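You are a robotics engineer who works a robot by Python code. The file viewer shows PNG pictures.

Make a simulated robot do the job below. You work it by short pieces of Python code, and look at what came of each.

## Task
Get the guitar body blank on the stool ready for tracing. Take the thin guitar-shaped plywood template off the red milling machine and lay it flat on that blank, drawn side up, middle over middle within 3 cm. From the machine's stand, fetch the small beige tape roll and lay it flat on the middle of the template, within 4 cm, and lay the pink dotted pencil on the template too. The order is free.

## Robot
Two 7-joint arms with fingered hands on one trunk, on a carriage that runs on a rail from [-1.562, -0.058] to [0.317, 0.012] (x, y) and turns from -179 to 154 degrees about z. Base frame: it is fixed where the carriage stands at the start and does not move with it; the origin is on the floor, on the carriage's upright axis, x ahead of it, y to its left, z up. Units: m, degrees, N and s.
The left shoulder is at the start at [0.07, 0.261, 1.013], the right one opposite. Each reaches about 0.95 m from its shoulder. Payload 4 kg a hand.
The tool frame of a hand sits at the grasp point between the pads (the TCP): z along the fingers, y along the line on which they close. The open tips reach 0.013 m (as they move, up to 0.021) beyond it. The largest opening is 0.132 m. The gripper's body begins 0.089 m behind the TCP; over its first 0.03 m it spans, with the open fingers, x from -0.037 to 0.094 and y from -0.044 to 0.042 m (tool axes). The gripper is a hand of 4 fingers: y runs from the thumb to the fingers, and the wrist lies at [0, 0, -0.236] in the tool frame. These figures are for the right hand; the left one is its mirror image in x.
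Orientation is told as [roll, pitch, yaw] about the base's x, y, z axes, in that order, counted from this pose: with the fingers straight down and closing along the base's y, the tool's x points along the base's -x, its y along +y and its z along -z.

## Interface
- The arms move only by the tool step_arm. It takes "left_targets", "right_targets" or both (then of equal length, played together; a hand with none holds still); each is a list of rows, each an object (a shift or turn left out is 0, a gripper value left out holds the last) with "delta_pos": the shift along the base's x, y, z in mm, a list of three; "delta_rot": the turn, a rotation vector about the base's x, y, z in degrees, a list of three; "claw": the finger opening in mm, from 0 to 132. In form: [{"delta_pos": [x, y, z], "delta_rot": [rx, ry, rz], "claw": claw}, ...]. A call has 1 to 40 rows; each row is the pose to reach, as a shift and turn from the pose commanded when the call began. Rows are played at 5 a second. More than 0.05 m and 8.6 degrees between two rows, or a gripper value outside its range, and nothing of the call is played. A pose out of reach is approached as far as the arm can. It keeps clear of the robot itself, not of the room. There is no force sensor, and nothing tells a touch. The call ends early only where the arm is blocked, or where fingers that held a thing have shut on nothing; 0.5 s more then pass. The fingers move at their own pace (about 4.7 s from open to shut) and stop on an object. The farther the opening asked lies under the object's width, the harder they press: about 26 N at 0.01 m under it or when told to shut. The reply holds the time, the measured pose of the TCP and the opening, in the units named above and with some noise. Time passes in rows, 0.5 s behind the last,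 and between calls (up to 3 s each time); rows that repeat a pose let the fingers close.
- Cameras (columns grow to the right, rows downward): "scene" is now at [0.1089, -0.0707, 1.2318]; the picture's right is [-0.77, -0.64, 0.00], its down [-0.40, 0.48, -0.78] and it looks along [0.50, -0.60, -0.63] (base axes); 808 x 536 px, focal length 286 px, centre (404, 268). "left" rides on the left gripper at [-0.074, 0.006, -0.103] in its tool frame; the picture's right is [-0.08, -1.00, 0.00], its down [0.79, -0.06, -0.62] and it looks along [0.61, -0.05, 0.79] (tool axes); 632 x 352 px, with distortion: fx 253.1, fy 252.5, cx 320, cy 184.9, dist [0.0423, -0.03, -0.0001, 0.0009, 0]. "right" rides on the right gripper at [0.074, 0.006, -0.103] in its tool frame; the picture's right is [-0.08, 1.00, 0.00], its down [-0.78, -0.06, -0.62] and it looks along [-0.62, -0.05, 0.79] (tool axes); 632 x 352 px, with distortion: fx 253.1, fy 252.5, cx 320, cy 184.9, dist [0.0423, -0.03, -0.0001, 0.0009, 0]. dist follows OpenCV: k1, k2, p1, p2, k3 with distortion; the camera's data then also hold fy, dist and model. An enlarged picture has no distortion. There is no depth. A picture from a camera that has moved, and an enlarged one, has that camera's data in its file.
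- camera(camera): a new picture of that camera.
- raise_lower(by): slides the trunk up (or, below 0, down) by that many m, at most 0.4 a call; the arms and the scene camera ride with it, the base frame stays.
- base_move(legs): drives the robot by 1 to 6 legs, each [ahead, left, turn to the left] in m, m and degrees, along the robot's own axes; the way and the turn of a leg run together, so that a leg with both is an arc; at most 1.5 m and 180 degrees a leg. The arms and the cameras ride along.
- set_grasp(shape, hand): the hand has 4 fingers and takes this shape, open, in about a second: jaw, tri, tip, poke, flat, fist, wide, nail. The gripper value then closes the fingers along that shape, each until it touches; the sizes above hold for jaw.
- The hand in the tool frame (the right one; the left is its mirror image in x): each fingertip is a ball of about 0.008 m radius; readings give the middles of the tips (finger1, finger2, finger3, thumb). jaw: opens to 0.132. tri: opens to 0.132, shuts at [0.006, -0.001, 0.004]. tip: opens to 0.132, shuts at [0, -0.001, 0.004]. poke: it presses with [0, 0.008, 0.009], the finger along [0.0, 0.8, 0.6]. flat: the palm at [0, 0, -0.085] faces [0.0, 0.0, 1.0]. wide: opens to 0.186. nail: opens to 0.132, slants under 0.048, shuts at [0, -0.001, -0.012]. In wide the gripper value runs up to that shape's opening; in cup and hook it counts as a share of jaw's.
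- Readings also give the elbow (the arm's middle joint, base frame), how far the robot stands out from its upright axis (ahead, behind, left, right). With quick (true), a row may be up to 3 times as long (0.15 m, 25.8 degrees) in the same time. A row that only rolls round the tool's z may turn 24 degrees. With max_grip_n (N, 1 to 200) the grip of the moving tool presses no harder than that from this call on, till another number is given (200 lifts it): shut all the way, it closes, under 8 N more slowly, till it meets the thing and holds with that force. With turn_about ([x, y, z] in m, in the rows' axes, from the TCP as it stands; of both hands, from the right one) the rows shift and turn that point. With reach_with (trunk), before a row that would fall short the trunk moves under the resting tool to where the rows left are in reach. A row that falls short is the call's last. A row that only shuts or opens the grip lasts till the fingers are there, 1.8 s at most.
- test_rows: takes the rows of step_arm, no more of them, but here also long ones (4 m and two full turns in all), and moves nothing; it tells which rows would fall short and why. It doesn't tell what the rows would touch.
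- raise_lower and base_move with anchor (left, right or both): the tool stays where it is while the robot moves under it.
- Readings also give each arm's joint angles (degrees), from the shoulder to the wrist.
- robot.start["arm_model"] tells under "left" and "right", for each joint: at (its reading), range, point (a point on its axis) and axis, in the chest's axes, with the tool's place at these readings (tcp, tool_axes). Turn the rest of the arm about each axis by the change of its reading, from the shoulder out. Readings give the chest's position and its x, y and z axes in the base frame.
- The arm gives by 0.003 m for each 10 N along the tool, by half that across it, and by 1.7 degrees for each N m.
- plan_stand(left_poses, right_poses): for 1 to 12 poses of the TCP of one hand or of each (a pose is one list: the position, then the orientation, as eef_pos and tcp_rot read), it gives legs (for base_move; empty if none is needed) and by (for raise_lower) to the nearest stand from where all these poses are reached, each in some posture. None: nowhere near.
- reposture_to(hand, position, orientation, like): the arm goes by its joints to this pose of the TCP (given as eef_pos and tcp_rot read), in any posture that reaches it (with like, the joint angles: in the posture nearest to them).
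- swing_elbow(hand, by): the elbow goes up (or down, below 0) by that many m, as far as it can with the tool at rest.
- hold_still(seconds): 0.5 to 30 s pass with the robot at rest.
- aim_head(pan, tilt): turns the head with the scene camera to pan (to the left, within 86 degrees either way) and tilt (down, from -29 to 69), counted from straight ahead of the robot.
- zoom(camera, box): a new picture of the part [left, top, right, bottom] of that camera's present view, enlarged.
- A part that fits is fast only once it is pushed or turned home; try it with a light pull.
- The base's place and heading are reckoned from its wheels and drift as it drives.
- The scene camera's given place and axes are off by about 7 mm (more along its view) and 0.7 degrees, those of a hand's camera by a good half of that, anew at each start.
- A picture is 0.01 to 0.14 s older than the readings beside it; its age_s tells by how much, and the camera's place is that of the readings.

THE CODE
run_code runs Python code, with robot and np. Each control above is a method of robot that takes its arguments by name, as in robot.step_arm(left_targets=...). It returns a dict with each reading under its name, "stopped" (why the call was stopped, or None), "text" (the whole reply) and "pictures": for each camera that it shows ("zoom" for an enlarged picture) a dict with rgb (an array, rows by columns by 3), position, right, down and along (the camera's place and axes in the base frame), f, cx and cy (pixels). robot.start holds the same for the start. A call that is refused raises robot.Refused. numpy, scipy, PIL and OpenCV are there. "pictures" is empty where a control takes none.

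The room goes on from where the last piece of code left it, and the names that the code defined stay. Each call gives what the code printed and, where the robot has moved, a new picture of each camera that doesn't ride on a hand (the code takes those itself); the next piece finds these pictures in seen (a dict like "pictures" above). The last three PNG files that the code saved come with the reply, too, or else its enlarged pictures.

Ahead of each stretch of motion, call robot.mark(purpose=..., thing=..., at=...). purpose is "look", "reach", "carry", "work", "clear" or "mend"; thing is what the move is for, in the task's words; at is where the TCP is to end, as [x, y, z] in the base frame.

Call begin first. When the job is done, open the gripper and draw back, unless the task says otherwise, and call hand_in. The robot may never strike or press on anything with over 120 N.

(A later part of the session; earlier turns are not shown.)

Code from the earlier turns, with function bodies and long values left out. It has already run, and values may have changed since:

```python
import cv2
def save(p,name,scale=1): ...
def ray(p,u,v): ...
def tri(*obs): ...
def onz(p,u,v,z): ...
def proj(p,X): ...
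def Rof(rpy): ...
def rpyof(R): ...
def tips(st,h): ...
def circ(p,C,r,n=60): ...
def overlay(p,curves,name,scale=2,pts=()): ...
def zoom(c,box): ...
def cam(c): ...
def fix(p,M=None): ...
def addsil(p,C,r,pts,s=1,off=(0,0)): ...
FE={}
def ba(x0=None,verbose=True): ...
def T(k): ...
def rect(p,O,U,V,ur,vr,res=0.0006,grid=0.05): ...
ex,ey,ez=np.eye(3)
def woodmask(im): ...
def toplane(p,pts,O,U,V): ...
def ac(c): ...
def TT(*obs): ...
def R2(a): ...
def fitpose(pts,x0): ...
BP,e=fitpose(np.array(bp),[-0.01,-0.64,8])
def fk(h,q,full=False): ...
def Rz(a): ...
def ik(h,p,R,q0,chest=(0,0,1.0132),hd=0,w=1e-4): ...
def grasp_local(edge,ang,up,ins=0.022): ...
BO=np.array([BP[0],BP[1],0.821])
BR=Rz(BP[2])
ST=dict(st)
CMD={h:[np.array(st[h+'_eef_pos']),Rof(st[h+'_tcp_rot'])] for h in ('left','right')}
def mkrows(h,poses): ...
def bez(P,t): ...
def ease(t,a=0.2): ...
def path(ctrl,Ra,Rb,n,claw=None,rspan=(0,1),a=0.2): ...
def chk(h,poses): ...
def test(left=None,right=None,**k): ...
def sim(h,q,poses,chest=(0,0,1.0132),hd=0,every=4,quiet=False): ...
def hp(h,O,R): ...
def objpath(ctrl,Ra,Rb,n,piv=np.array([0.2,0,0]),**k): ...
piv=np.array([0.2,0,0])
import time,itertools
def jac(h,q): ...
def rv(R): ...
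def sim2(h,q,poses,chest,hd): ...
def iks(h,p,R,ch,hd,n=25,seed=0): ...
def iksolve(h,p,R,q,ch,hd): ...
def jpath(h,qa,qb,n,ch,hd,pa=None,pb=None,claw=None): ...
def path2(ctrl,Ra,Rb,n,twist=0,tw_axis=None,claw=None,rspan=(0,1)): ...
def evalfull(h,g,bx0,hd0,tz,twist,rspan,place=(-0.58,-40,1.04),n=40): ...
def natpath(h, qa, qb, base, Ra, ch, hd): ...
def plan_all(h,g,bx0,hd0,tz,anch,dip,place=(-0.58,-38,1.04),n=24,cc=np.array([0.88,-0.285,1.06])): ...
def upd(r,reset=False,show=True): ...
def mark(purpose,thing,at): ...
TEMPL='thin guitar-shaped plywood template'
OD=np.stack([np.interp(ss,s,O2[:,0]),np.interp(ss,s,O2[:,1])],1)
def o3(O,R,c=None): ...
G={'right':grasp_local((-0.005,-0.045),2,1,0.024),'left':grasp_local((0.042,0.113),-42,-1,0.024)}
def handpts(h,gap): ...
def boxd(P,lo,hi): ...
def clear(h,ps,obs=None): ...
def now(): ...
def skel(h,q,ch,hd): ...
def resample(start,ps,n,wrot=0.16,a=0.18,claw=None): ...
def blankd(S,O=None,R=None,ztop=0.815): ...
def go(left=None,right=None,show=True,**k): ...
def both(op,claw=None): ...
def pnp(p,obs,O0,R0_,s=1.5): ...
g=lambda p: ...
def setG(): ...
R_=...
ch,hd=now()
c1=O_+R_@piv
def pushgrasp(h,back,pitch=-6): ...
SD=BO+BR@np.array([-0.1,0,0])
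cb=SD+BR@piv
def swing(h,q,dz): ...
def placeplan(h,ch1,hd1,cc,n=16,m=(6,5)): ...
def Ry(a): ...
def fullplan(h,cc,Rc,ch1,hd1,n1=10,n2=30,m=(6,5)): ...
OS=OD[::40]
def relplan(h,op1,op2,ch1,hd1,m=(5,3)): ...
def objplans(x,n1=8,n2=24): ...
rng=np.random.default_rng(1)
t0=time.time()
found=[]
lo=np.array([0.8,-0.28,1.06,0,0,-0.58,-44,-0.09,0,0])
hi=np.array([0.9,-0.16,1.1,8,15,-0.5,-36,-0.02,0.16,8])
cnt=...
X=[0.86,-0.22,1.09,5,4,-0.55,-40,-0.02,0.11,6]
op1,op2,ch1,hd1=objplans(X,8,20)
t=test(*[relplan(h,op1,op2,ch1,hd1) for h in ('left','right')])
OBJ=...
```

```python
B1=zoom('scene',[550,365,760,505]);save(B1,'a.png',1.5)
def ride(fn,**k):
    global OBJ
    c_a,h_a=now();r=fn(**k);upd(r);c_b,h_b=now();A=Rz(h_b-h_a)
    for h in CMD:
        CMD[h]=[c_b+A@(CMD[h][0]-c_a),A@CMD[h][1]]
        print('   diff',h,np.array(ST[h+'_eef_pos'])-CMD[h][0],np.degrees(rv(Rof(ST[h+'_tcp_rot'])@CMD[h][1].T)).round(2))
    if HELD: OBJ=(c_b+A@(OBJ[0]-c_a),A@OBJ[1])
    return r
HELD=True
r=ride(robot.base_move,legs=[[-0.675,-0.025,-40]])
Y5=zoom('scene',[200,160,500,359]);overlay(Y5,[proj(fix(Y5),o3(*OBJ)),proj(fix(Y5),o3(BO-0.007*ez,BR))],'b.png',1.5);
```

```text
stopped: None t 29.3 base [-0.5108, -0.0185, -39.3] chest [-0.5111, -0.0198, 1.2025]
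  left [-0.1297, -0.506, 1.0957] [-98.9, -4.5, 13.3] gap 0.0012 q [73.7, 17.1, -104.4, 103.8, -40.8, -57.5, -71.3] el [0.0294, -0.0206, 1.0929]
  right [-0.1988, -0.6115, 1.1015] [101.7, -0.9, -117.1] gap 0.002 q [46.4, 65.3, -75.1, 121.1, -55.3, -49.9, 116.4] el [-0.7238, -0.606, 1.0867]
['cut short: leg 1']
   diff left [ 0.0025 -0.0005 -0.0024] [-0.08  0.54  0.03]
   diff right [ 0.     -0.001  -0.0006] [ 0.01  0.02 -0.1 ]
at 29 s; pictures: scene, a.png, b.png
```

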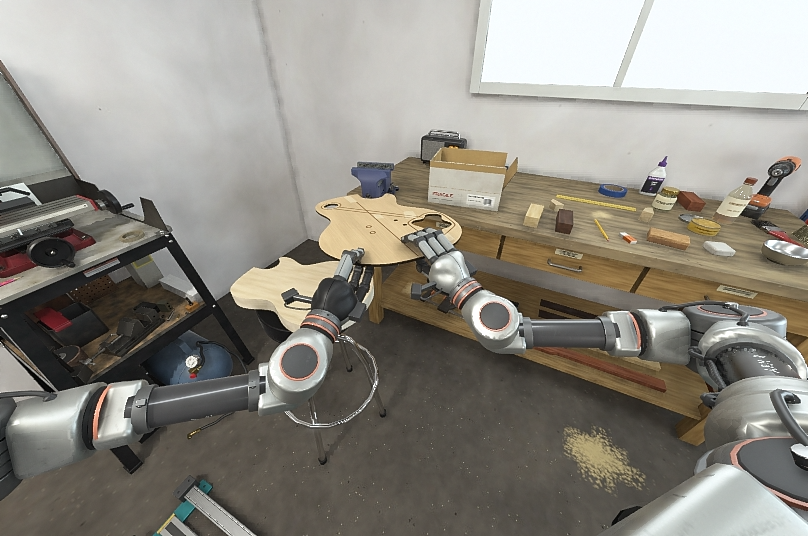

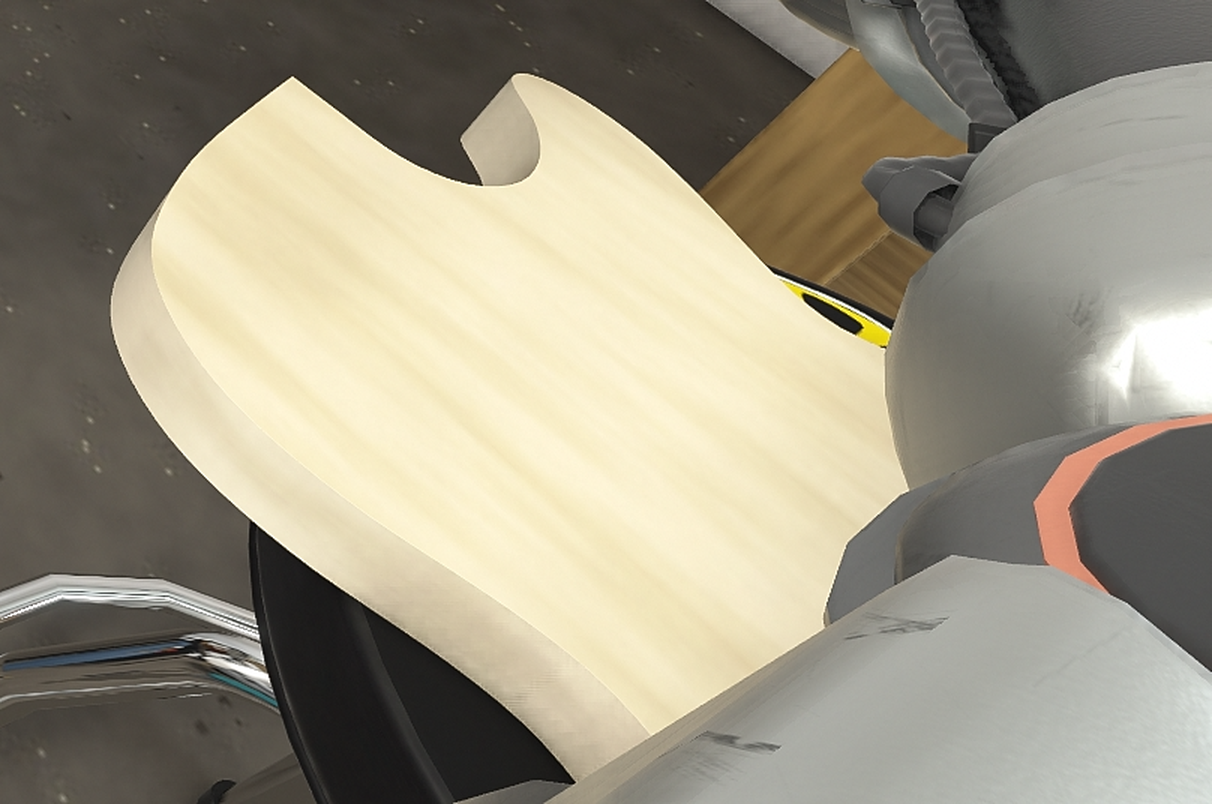

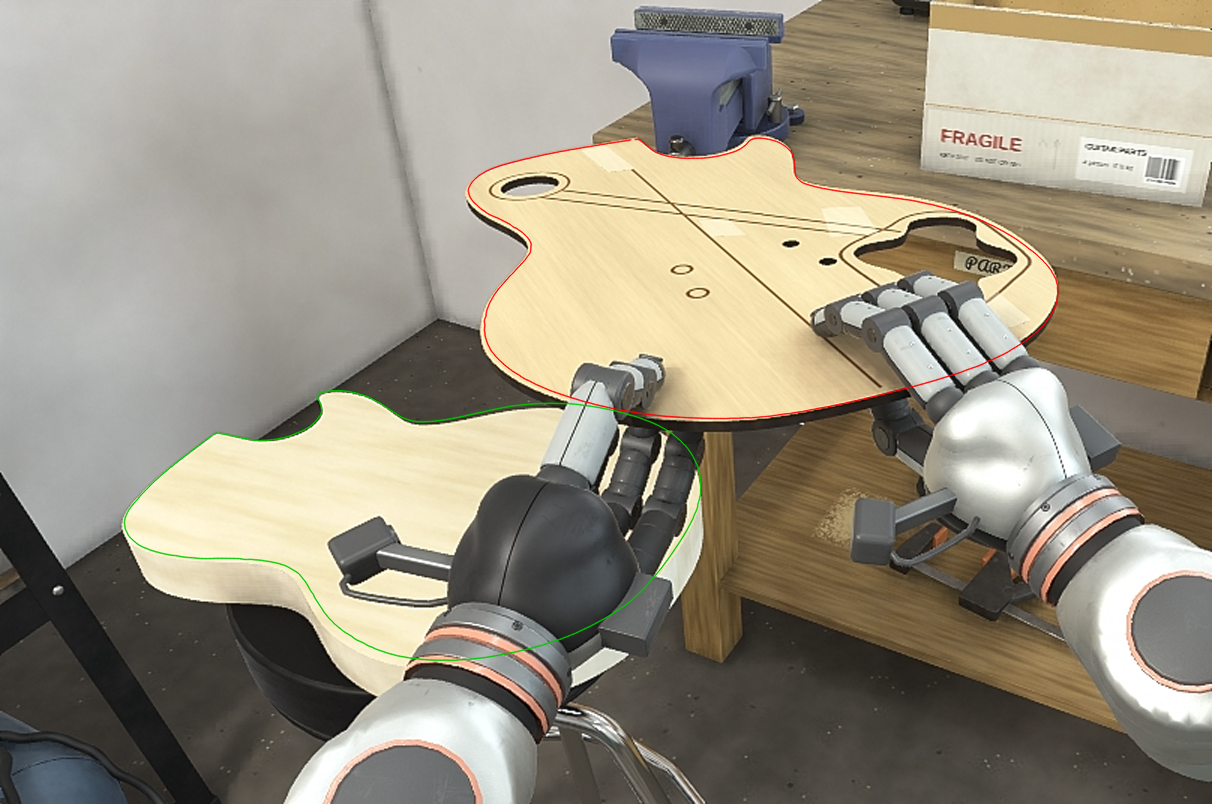

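```python
B2=zoom('scene',[222,240,392,353]);save(B2,'a.png',1.5)
print('drift px',proj(fix(Y5),T('room'))*1.5-[438,319],proj(fix(Y5),T('lowrivet'))*1.5-[58,591],proj(fix(Y5),T('bcorner'))*1.5-[216,433])
print(TT(*FE['bcorner'],(B1,293/1.5,77/1.5)),TT((B1,293/1.5,77/1.5),(Y5,216/1.5,433/1.5)))
ims=[]
for p in (B1,B2):
    a,_=rect(p,0.8135*ez,ex,ey,(-0.08,0.48),(-0.85,-0.4),0.00085,None)
    c=o3(BO,BR);cv2.polylines(a,[np.round(np.c_[(c[:,0]+0.08)/0.00085,(-0.4-c[:,1])/0.00085]).astype(np.int32)],True,(255,0,0),1);ims.append(a)
save(np.hstack(ims),'b.png')
ch,hd=now()
s0=OBJ[0]+OBJ[1]@piv;e0=np.r_[cb[:2],ch[2]-0.02]
o=path([s0,s0+(e0-s0)*0.15+0.1*ez,e0],OBJ[1],BR@Ry(2),20);op2=[]
for i,(p,R,_) in enumerate(o):
    t=(i+1)/20;R=R@Ry(6*6.75*t*(1-t)**2);op2.append((p-R@piv,R))
dz=e0[2]-0.04-cb[2];print(dz)
F={}
for h in G:
    ps=[hp(h,*o) for o in op2+objpath([e0,cb+dz*ez],BR@Ry(2),BR,2)];a,A_=pushgrasp(h,0.028);b,_=pushgrasp(h,0.018)
    F[h]=ps+path([ps[-1][0],SD+BR@a+dz*ez],ps[-1][1],BR@A_,5)+path([SD+BR@a+dz*ez,BO+BR@b+dz*ez],BR@A_,BR@A_,3)
    r=sim2(h,ST[h+'_joint angles'],F[h],ch,hd);print(h,chk(h,ps),r['err'],r['mg'].min(),r['sv'].min(),np.abs(np.diff(r['Q'],axis=0)).max(),r['Q'][21].round(0),r['el'][21]-dz*ez)
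test(F['left'],F['right']);
```

```text
drift px [ 0.0507 -0.6631] [-1.8383 -0.6124] [ 0.7086 -0.0292]
(array([ 0.4262, -0.608 ,  0.8133]), array([0.0007, 0.0009, 0.0002, 0.0005])) (array([ 0.4254, -0.6068,  0.8144]), array([0.0001, 0.0001]))
0.3214999999999999
right (np.float64(0.022384083990536336), np.float64(3.046761918256735)) 0.0009774840700103222 20.369581628739738 0.047077402570132876 15.321045717471677 [ 51.  23. -22.  50. -43.  58.  85.] [-0.4841 -0.5516  0.683 ]
left (np.float64(0.022489201443339307), np.float64(3.046761918256732)) 0.0009315971070561683 8.271294507735238 0.14527246657924608 4.907181755035176 [  77.  -13. -105.   68.  -19.  -95.  -84.] [-0.0975 -0.1703  0.7961]
every row is in reach
left fingertips at the last pose, as now bent (base frame): [[0.011, -0.521, 1.128], [-0.001, -0.541, 1.131], [-0.012, -0.561, 1.134], [0.0, -0.541, 1.149]]
right fingertips at the last pose, as now bent (base frame): [[-0.024, -0.679, 1.147], [-0.019, -0.701, 1.147], [-0.016, -0.724, 1.147], [-0.024, -0.702, 1.129]]
at 29 s; pictures: scene, a.png, b.png
```

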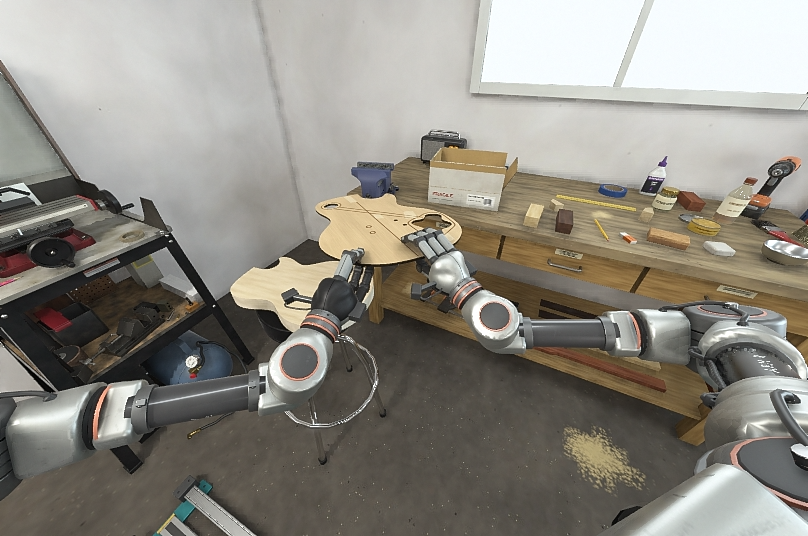

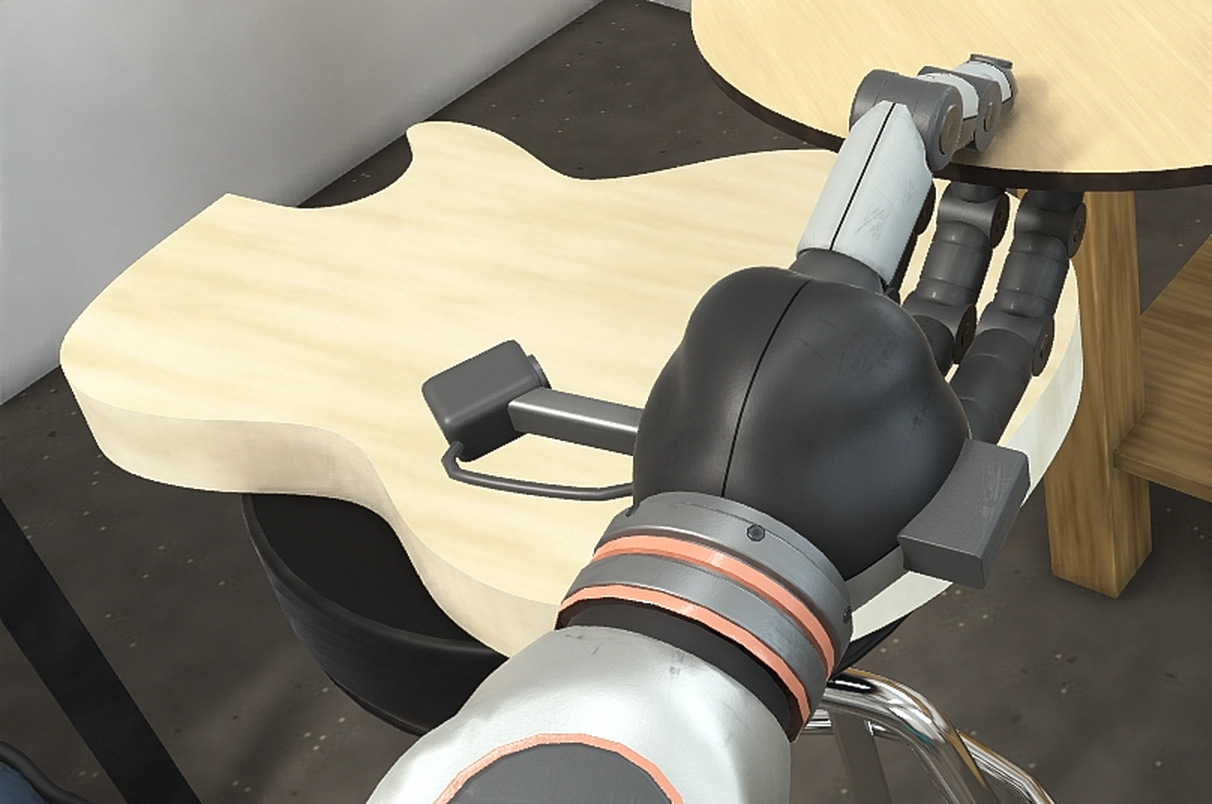

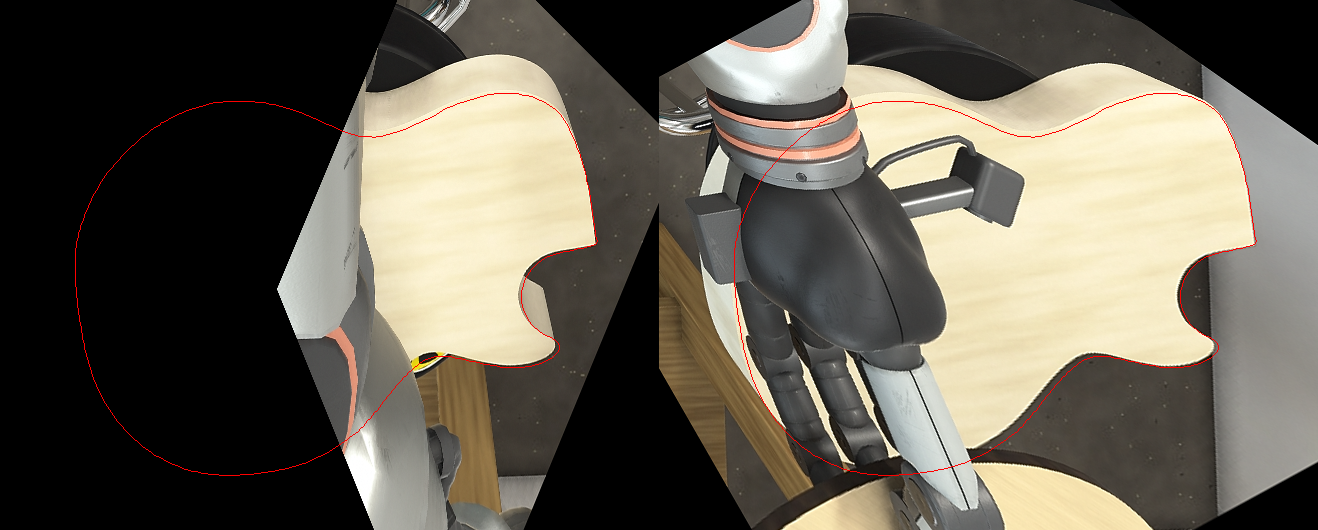

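```python
ZB=0.8138
pts=[(227,194),(170,232),(110,285),(70,330),(61,358),(85,397),(150,416),(230,421),(300,424),(350,442),(382,483),(400,520),(450,565),(520,594),(555,602),(300,209),(370,193),(410,160),(410,128),(440,121),(490,132),(550,168),(590,180),(660,171),(740,156),(820,150),(1077,280),(1075,335)]
bp=np.array([onz(fix(B2),u/1.5,v/1.5,ZB) for u,v in pts])
BP,e=fitpose(bp,BP);print(BP,e)
BO=np.array([BP[0],BP[1],ZB+0.006]);BR=Rz(BP[2]);SD=BO+BR@np.array([-0.1,0,0]);cb=SD+BR@piv
overlay(B2,[proj(fix(B2),o3(BO-0.006*ez,BR)),proj(fix(B2),o3(BO-0.051*ez,BR))],'a.png',1.5)
e0=np.r_[cb[:2],ch[2]-0.02]
o=path([s0,s0+(e0-s0)*0.15+0.1*ez,e0],OBJ[1],BR@Ry(2),20);op2=[]
for i,(p,R,_) in enumerate(o):
    t=(i+1)/20;R=R@Ry(7.5*6.75*t*(1-t)**2);op2.append((p-R@piv,R))
for h in G:
    r=sim2(h,ST[h+'_joint angles'],[hp(h,*o) for o in op2],ch,hd);print(h,r['err'],r['mg'].min(),r['sv'].min(),np.abs(np.diff(r['Q'],axis=0)).max())
t=test(*both(op2))
if t['text'].startswith('every row'):
    mark('carry',TEMPL,hp('right',SD,BR)[0])
    r=go(*both(op2));OBJ=op2[-1]
    Y5=zoom('scene',[170,140,500,359]);overlay(Y5,[proj(fix(Y5),o3(*OBJ)),proj(fix(Y5),o3(BO-0.006*ez,BR))],'b.png',1.5)
```

```text
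[-0.0099 -0.6584 10.1942] 0.001092910992747322
right 0.0007363600427400315 19.517697079017594 0.055997851531778296 9.832631843067752
left 0.0009772119110255883 12.404076324359643 0.1610057433081256 4.451491932603076
every row is in reach
left fingertips at the last pose, as now bent (base frame): [[-0.05, -0.551, 1.177], [-0.063, -0.57, 1.177], [-0.075, -0.59, 1.177], [-0.068, -0.57, 1.194]]
right fingertips at the last pose, as now bent (base frame): [[-0.046, -0.666, 1.195], [-0.038, -0.688, 1.196], [-0.032, -0.71, 1.196], [-0.036, -0.687, 1.178]]
stopped: None t 33.7 base [-0.5109, -0.0185, -39.3] chest [-0.5116, -0.0197, 1.2029]
  left [-0.0687, -0.5678, 1.1818] [-101.2, -5.9, 59.0] gap 0.0016 q [80.8, -10.6, -100.6, 75.4, -16.8, -96.6, -86.2] el [-0.0813, -0.1646, 1.1398]
  right [-0.0406, -0.6901, 1.1879] [104.8, -1.1, -71.7] gap 0.0022 q [52.4, 29.5, -30.8, 60.7, -37.8, 47.9, 91.0] el [-0.5127, -0.5755, 1.0227]
["left joints allow a turn about the tool's z of: [120.0, -210.0]", "right joints allow a turn about the tool's z of: [130.0, -270.0]"]
at 34 s; pictures: scene, a.png, b.png
```

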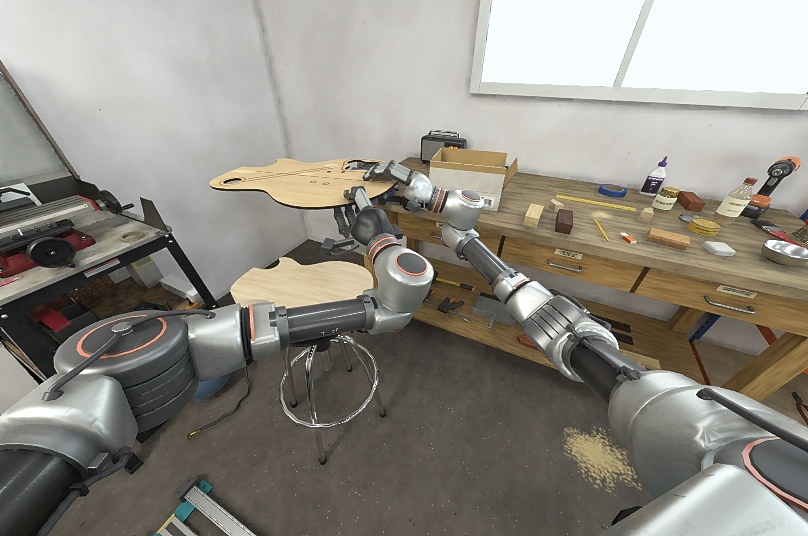

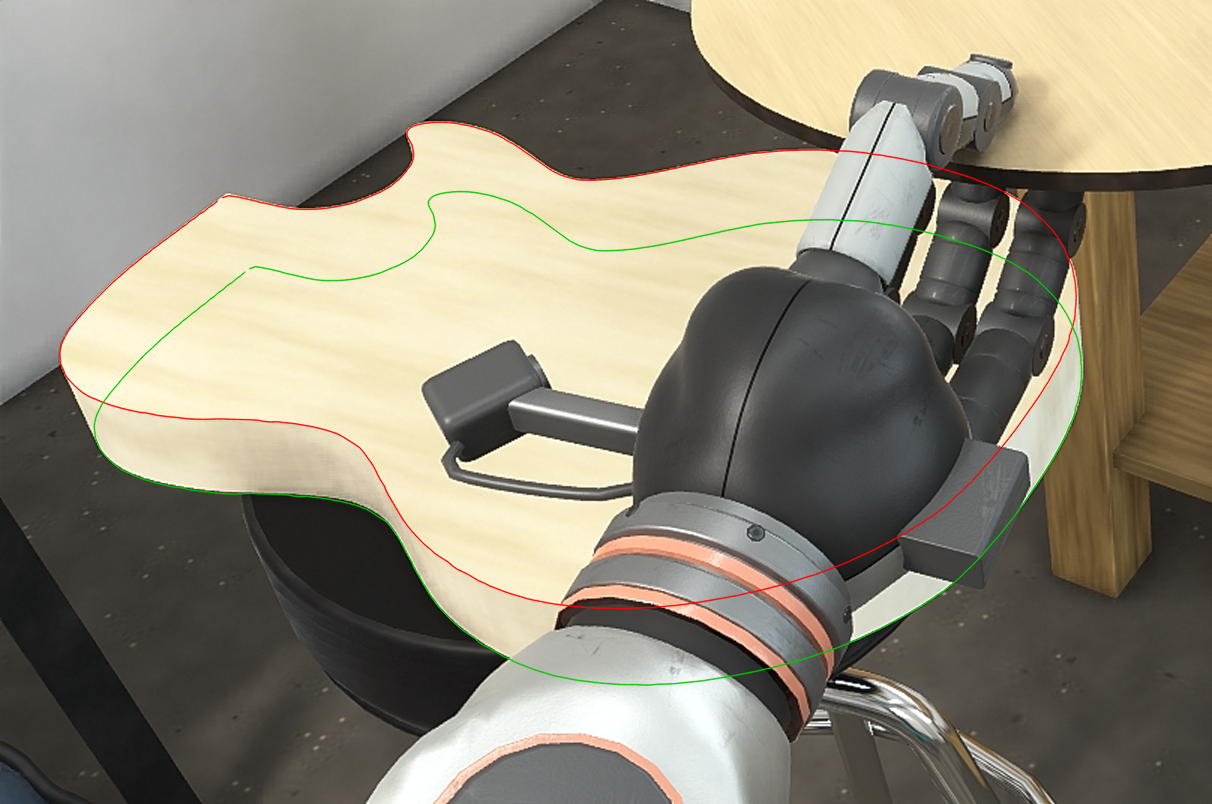

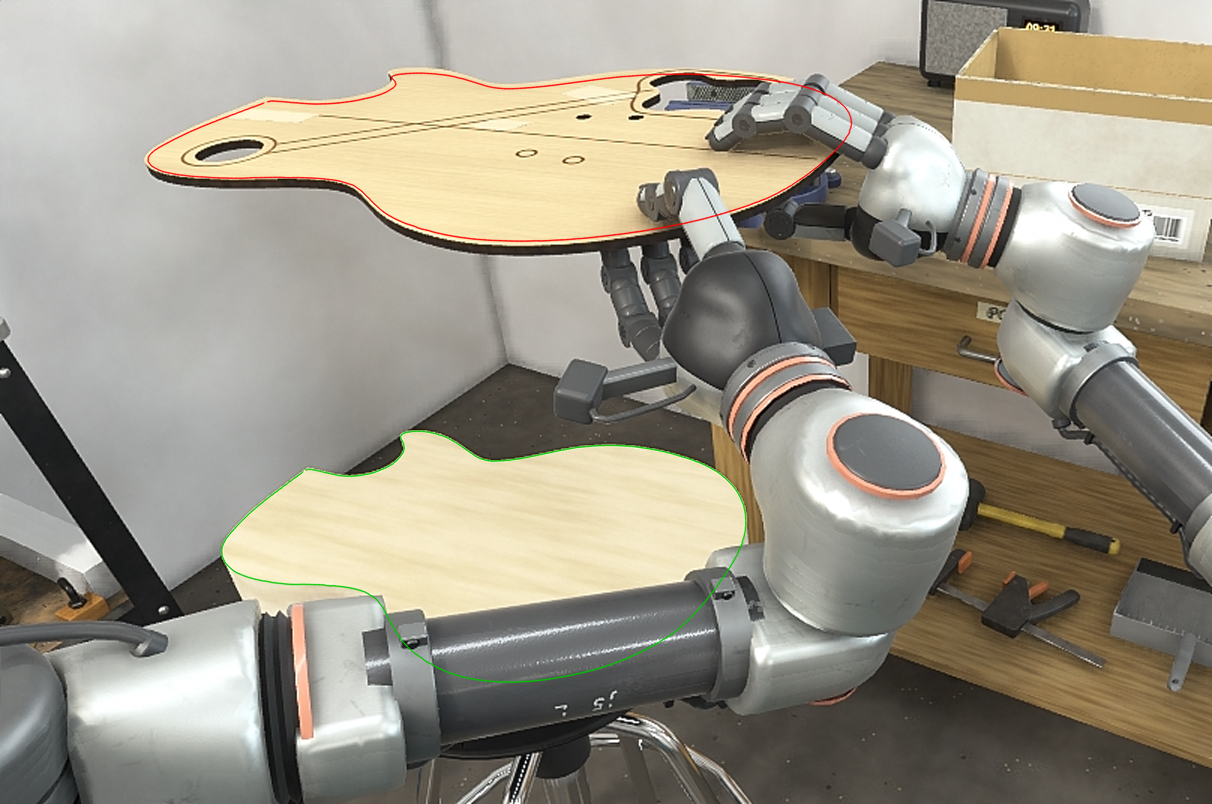

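```python
r=ride(robot.raise_lower,by=-0.327)
Y5=zoom('scene',[175,120,435,292]);overlay(Y5,[proj(fix(Y5),o3(*OBJ)),proj(fix(Y5),o3(BO-0.006*ez,BR))],'b.png',1.5)
L3=cam('left');R3=cam('right')
def vis(p,W): 
    q=fix(p);d=W-q['position'];ok=(d@q['along'])/np.linalg.norm(d,axis=1)>0.55;U=proj(q,W)
    idx=np.where(ok)[0];return [U[s] for s in np.split(idx,np.where(np.diff(idx)>1)[0]+1) if len(s)>1]
save(np.vstack([overlay(p,vis(p,o3(BO-0.006*ez,BR)),None,1.5) for p in (L3,R3)]),'a.png')
Y6=zoom('scene',[250,135,410,241]);save(Y6,'c.png',1.5)
```

```text
stopped: None t 38.5 base [-0.5109, -0.0185, -39.3] chest [-0.5116, -0.02, 0.876]
  left [-0.0686, -0.5665, 0.8558] [-101.0, -5.8, 59.0] gap 0.0015 q [81.1, -10.6, -101.0, 75.6, -16.3, -96.7, -85.9] el [-0.0784, -0.1653, 0.8149]
  right [-0.0426, -0.6892, 0.8597] [104.7, -1.0, -71.8] gap 0.0017 q [52.2, 29.3, -30.2, 60.7, -38.5, 48.1, 91.5] el [-0.5145, -0.5742, 0.6936]
   diff left [ 0.0008  0.0021 -0.0005] [-0.94  0.81  0.02]
   diff right [-0.0012  0.0006 -0.0009] [ 0.31  0.1  -0.24]
at 38 s; pictures: scene, b.png, a.png, c.png
```

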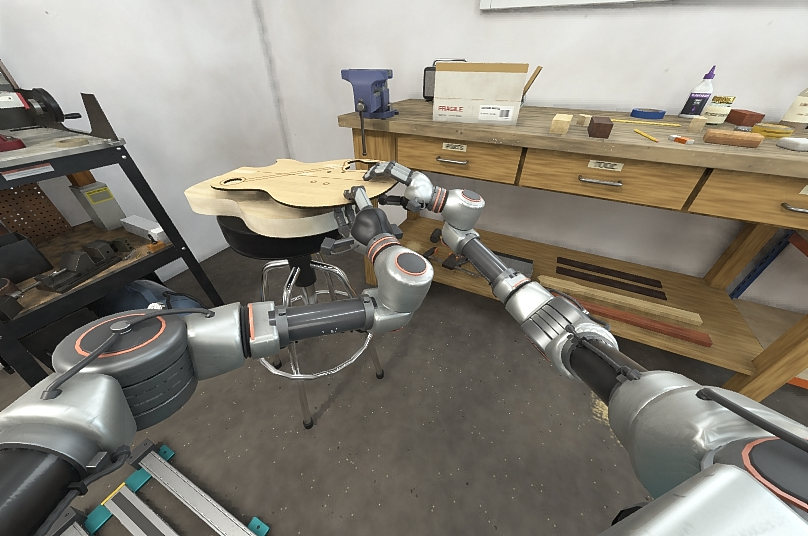

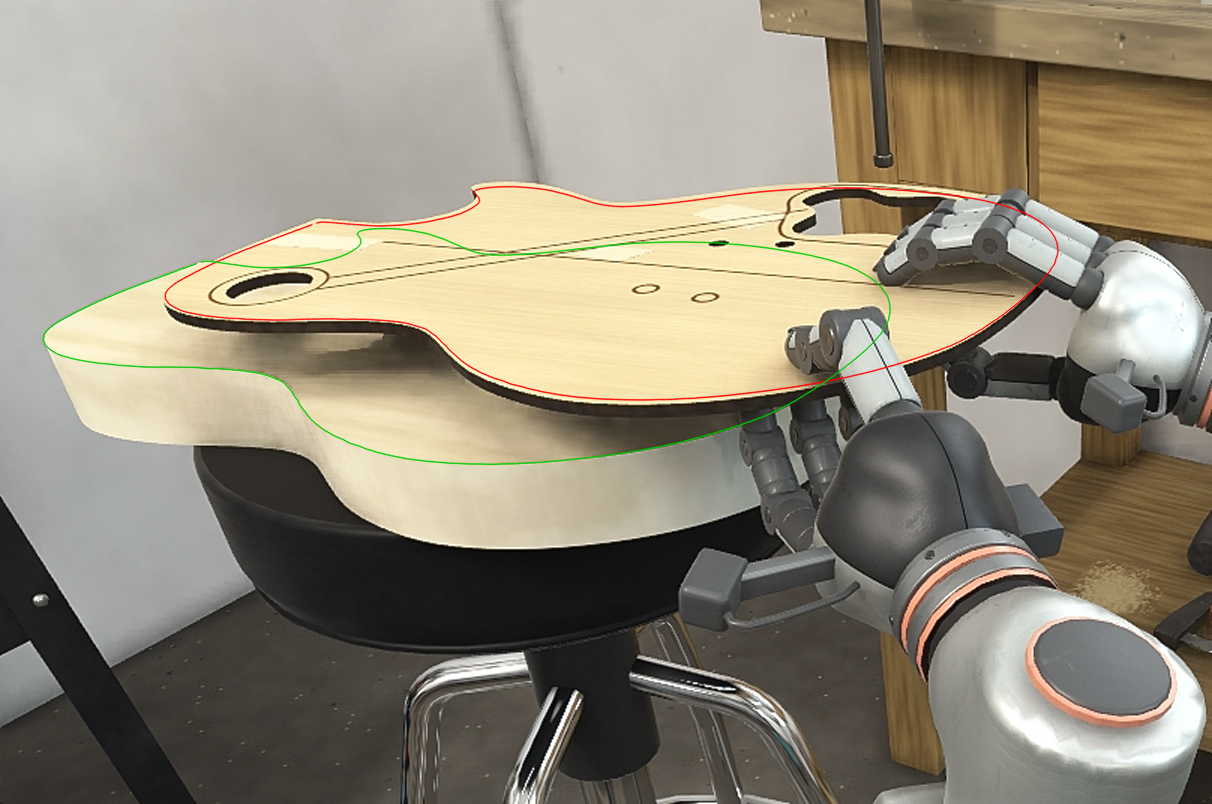

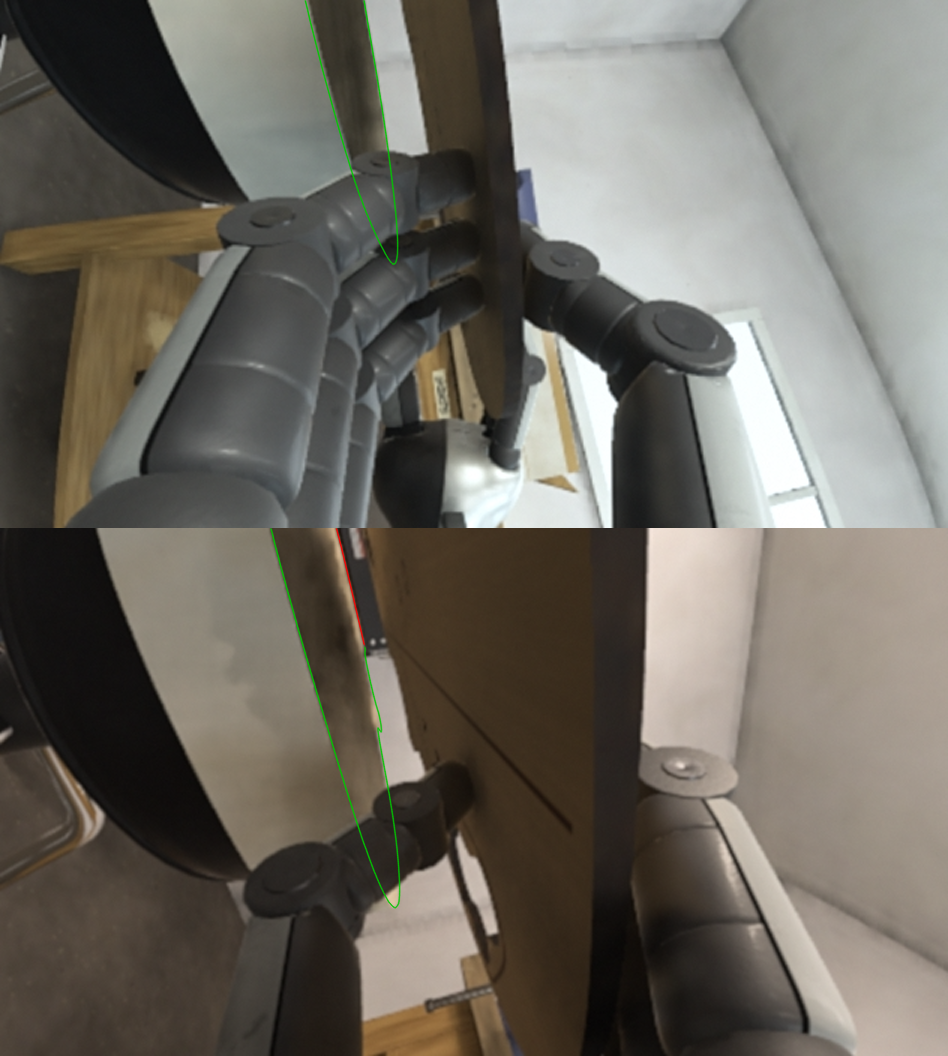

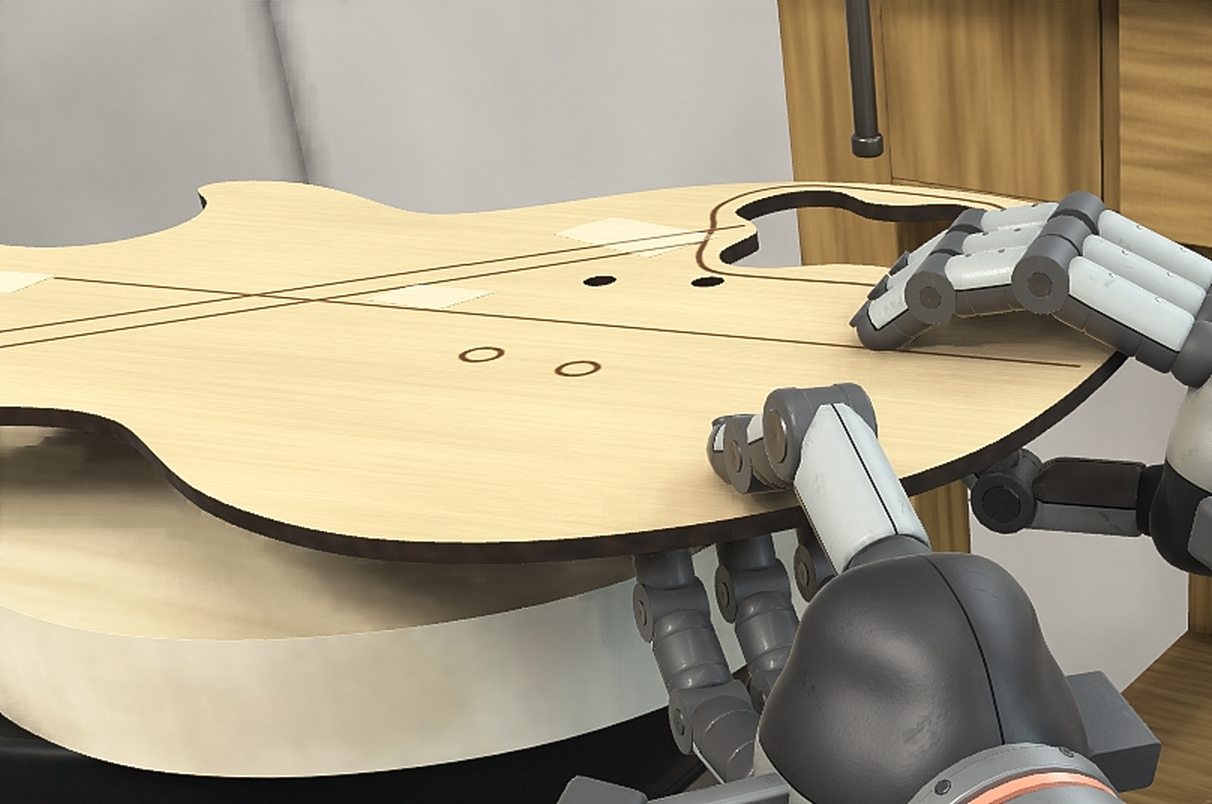

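```python
O_,R_,e=pnp(Y6,{'hole1':(707.5,282),'hole2':(599.5,281),'circ1':(578,368.5),'circ2':(481,354.5),'lineend':(1079,366),'linetop':(54,278)},*OBJ)
print(O_-OBJ[0],np.degrees(rv(OBJ[1].T@R_)),e,R_[:,2])
for h in G: print(h,((tips(ST,h)-O_)@R_).tolist(),((tips(ST,h)-BO)@BR)[:,0])
# height from the fingertips' mid-plane
mid=np.mean([((tips(ST,h)-O_)@R_)[:,2]@[0,.5,0,.5]+(0.0005 if h=='right' else -0.0005) for h in G]);print('mid',mid)
OBJ=(O_+R_[:,2]*(mid+0.003)*0.5,R_);setG()
op=objpath([OBJ[0]+OBJ[1]@piv,cb+0.0002*ez],OBJ[1],BR@Ry(0.3),6,a=0.3)
print('thumb in blank frame',(hp('right',*op[-1])[0]+hp('right',*op[-1])[1]@[0,-0.013,0.016]-BO)@BR)
assert np.linalg.norm(O_-OBJ[0])<0.004 and e<1.5
mark('carry',TEMPL,hp('right',*op[-1])[0])
r=go(*both(op));OBJ=op[-1]
Y5=zoom('scene',[175,120,435,292]);overlay(Y5,[proj(fix(Y5),o3(SD,BR)),proj(fix(Y5),o3(BO-0.006*ez,BR))],'b.png',1.5)
L3=cam('left');R3=cam('right');save(np.vstack([g(L3),g(R3)]),'a.png',1.5)
```

```text
[-0.0039  0.0032  0.0019] [-0.6264 -0.1574  0.2555] 0.6894175715774509 [0.0297 0.0164 0.9994]
right [[0.06496709305490958, -0.005207945145700567, 0.005169682390185247], [0.06906342923084068, -0.02796511630211919, 0.005204191682044136], [0.07144896742579314, -0.05065454065897783, 0.004941075975912473], [0.07177328603227758, -0.027697337742429464, -0.012663515802652247]] [-0.0381 -0.0339 -0.0314 -0.0317]
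left [[0.08268498044562572, 0.10995592279975465, -0.010812864260672416], [0.06756197182319826, 0.0936725368352788, -0.011383786092355866], [0.052041888743136394, 0.07478867653507489, -0.011219952791825345], [0.06136179945750713, 0.09545541804477642, 0.00577078173165357]] [-0.0214 -0.0365 -0.0519 -0.0421]
mid -0.0032680821203276015
thumb in blank frame [-0.0146 -0.0266 -0.0089]
stopped: None t 40.2 base [-0.5109, -0.0185, -39.3] chest [-0.5118, -0.0199, 0.8759]
  left [-0.0655, -0.57, 0.813] [-102.1, -7.3, 58.9] gap 0.0019 q [78.0, -10.8, -104.5, 72.2, -18.9, -95.2, -83.2] el [-0.0866, -0.1619, 0.7926]
  right [-0.0377, -0.6916, 0.8199] [106.1, -1.0, -72.1] gap 0.002 q [49.3, 26.6, -28.6, 56.8, -36.3, 50.7, 84.7] el [-0.5093, -0.5587, 0.6785]
["left joints allow a turn about the tool's z of: [120.0, -240.0]", "right joints allow a turn about the tool's z of: [140.0, -260.0]"]
at 40 s; pictures: scene, b.png, a.png
```

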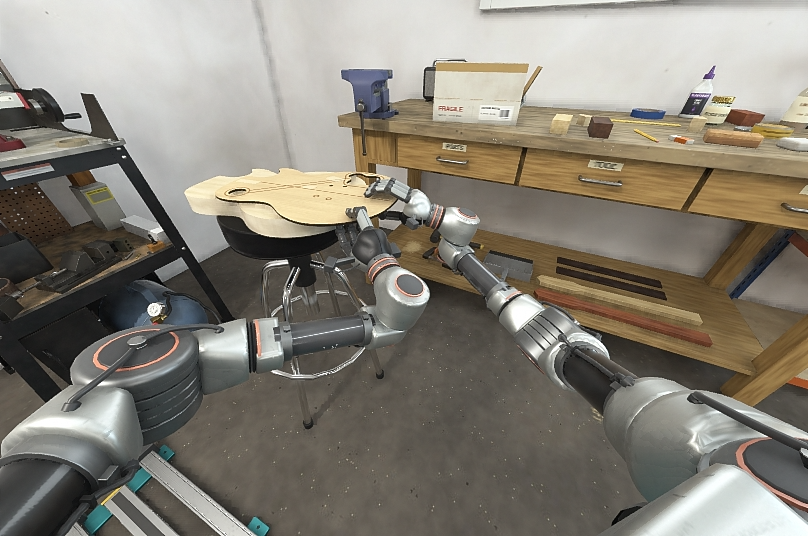

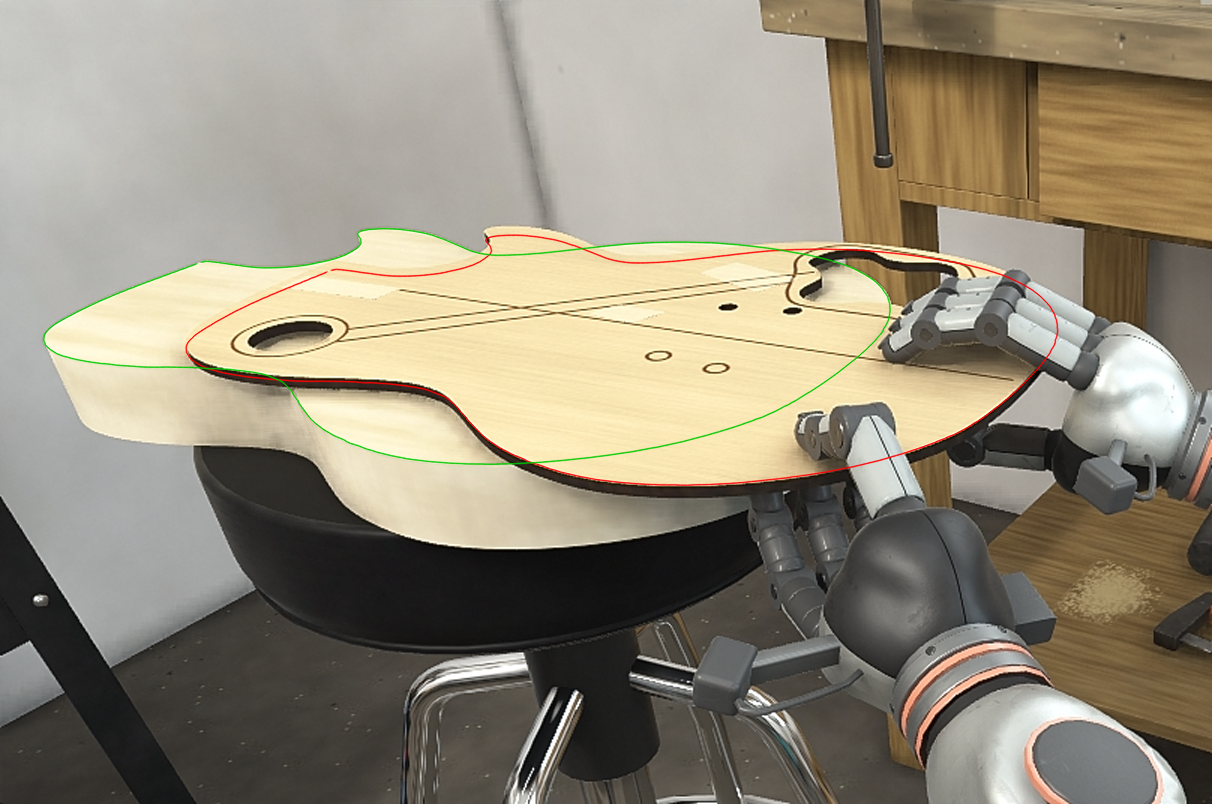

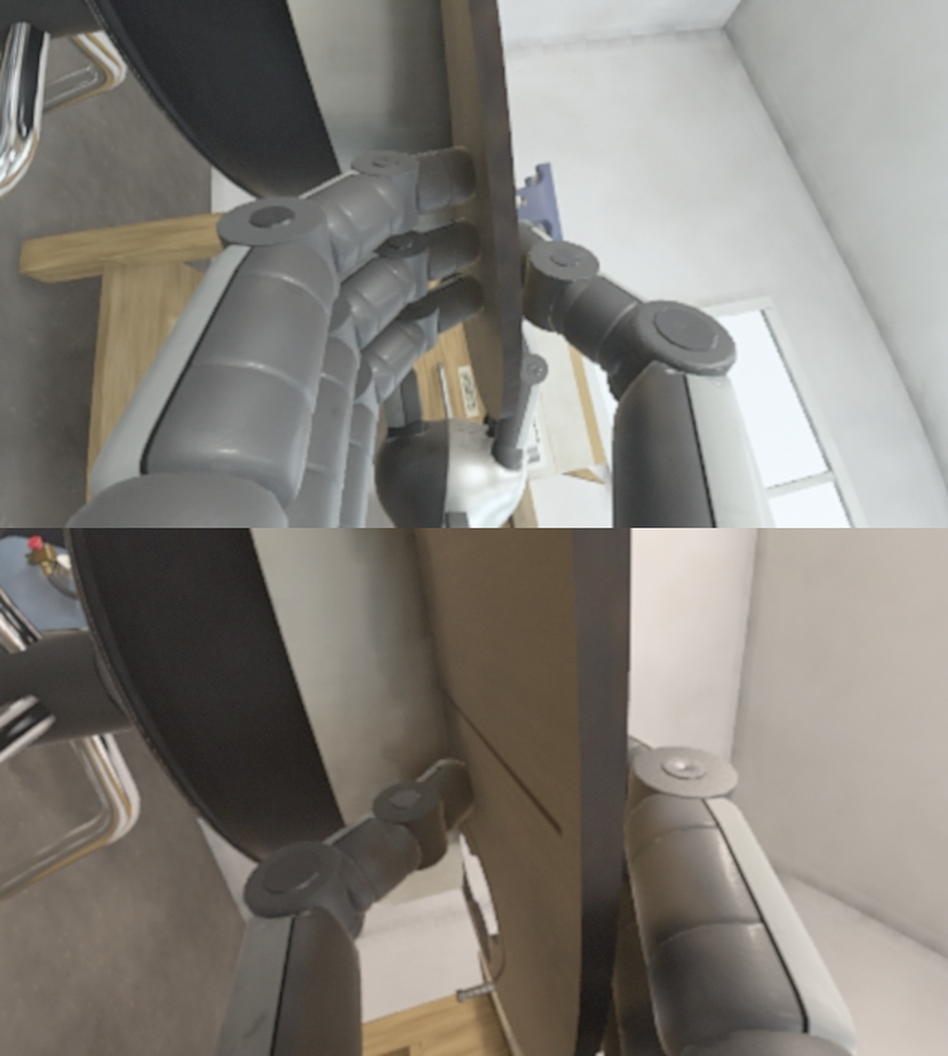

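```python
ch,hd=now();PP={}
for h in G:
    a,A_=pushgrasp(h,0.027);pe=SD+BR@a+0.002*ez;Re=BR@A_;p0,Ra=CMD[h]
    PP[h]=[(p0,Ra,24)]+path([p0,pe],Ra,Re,6,claw=24)+[(pe,Re,0)]
    r=sim2(h,ST[h+'_joint angles'],PP[h],ch,hd);print(h,chk(h,PP[h]),r['err'],r['mg'].min(),r['q'].round(0))
t=test(PP['left'],PP['right'])
if t['text'].startswith('every row'):
    mark('clear',TEMPL,PP['right'][-1][0]);HELD=False
    r=go(PP['left'],PP['right'])
    print(ST['left_fingertips'],ST['right_fingertips'])
    Y5=zoom('scene',[178,135,428,301]);overlay(Y5,[proj(fix(Y5),o3(SD,BR)),proj(fix(Y5),o3(BO-0.006*ez,BR))],'b.png',1.5)
    L3=zoom('left',[180,60,460,352]);R3=zoom('right',[180,70,460,250]);save(np.vstack([g(L3),g(R3)]),'a.png',1.5)
```

```text
right (np.float64(0.02092854612718408), np.float64(5.102227785580896)) 0.0008471608270517699 49.32674284832883 [ 49.  54. -39.  82. -51.  37. 117.]
left (np.float64(0.011652850601834415), np.float64(4.13181598272764)) 0.0003667677778050308 9.610844268186156 [  75.  -12.  -92.   85.   -8. -105.  -89.]
every row is in reach
left fingertips at the last pose, as now bent (base frame): [[-0.096, -0.524, 0.807], [-0.108, -0.543, 0.809], [-0.12, -0.563, 0.812], [-0.108, -0.543, 0.828]]
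right fingertips at the last pose, as now bent (base frame): [[-0.136, -0.686, 0.826], [-0.13, -0.709, 0.826], [-0.128, -0.732, 0.826], [-0.135, -0.709, 0.808]]
stopped: None t 45.0 base [-0.5109, -0.0185, -39.3] chest [-0.512, -0.0197, 0.8759]
  left [-0.1101, -0.5422, 0.8176] [-84.3, 0.4, 58.4] gap 0.0 q [75.0, -12.4, -91.7, 84.8, -8.8, -104.9, -88.2] el [-0.0944, -0.1656, 0.78]
  right [-0.1382, -0.7087, 0.8191] [84.1, 0.3, -81.9] gap 0.0 q [48.6, 54.4, -39.8, 82.2, -50.3, 35.9, 116.9] el [-0.6626, -0.6106, 0.7389]
["left joints allow a turn about the tool's z of: [130.0, -110.0]", "right joints allow a turn about the tool's z of: [140.0, -300.0]"]
[[-0.0232, 0.0022, 0.0041], [-0.0001, 0.0061, 0.0061], [0.0227, 0.0013, 0.0036], [0.0004, -0.0082, 0.0034]] [[0.0235, 0.0075, 0.0051], [-0.0002, 0.0068, 0.0057], [-0.0234, 0.0034, 0.0037], [-0.0003, -0.0073, 0.0035]]
at 45 s; pictures: scene, b.png, a.png
```

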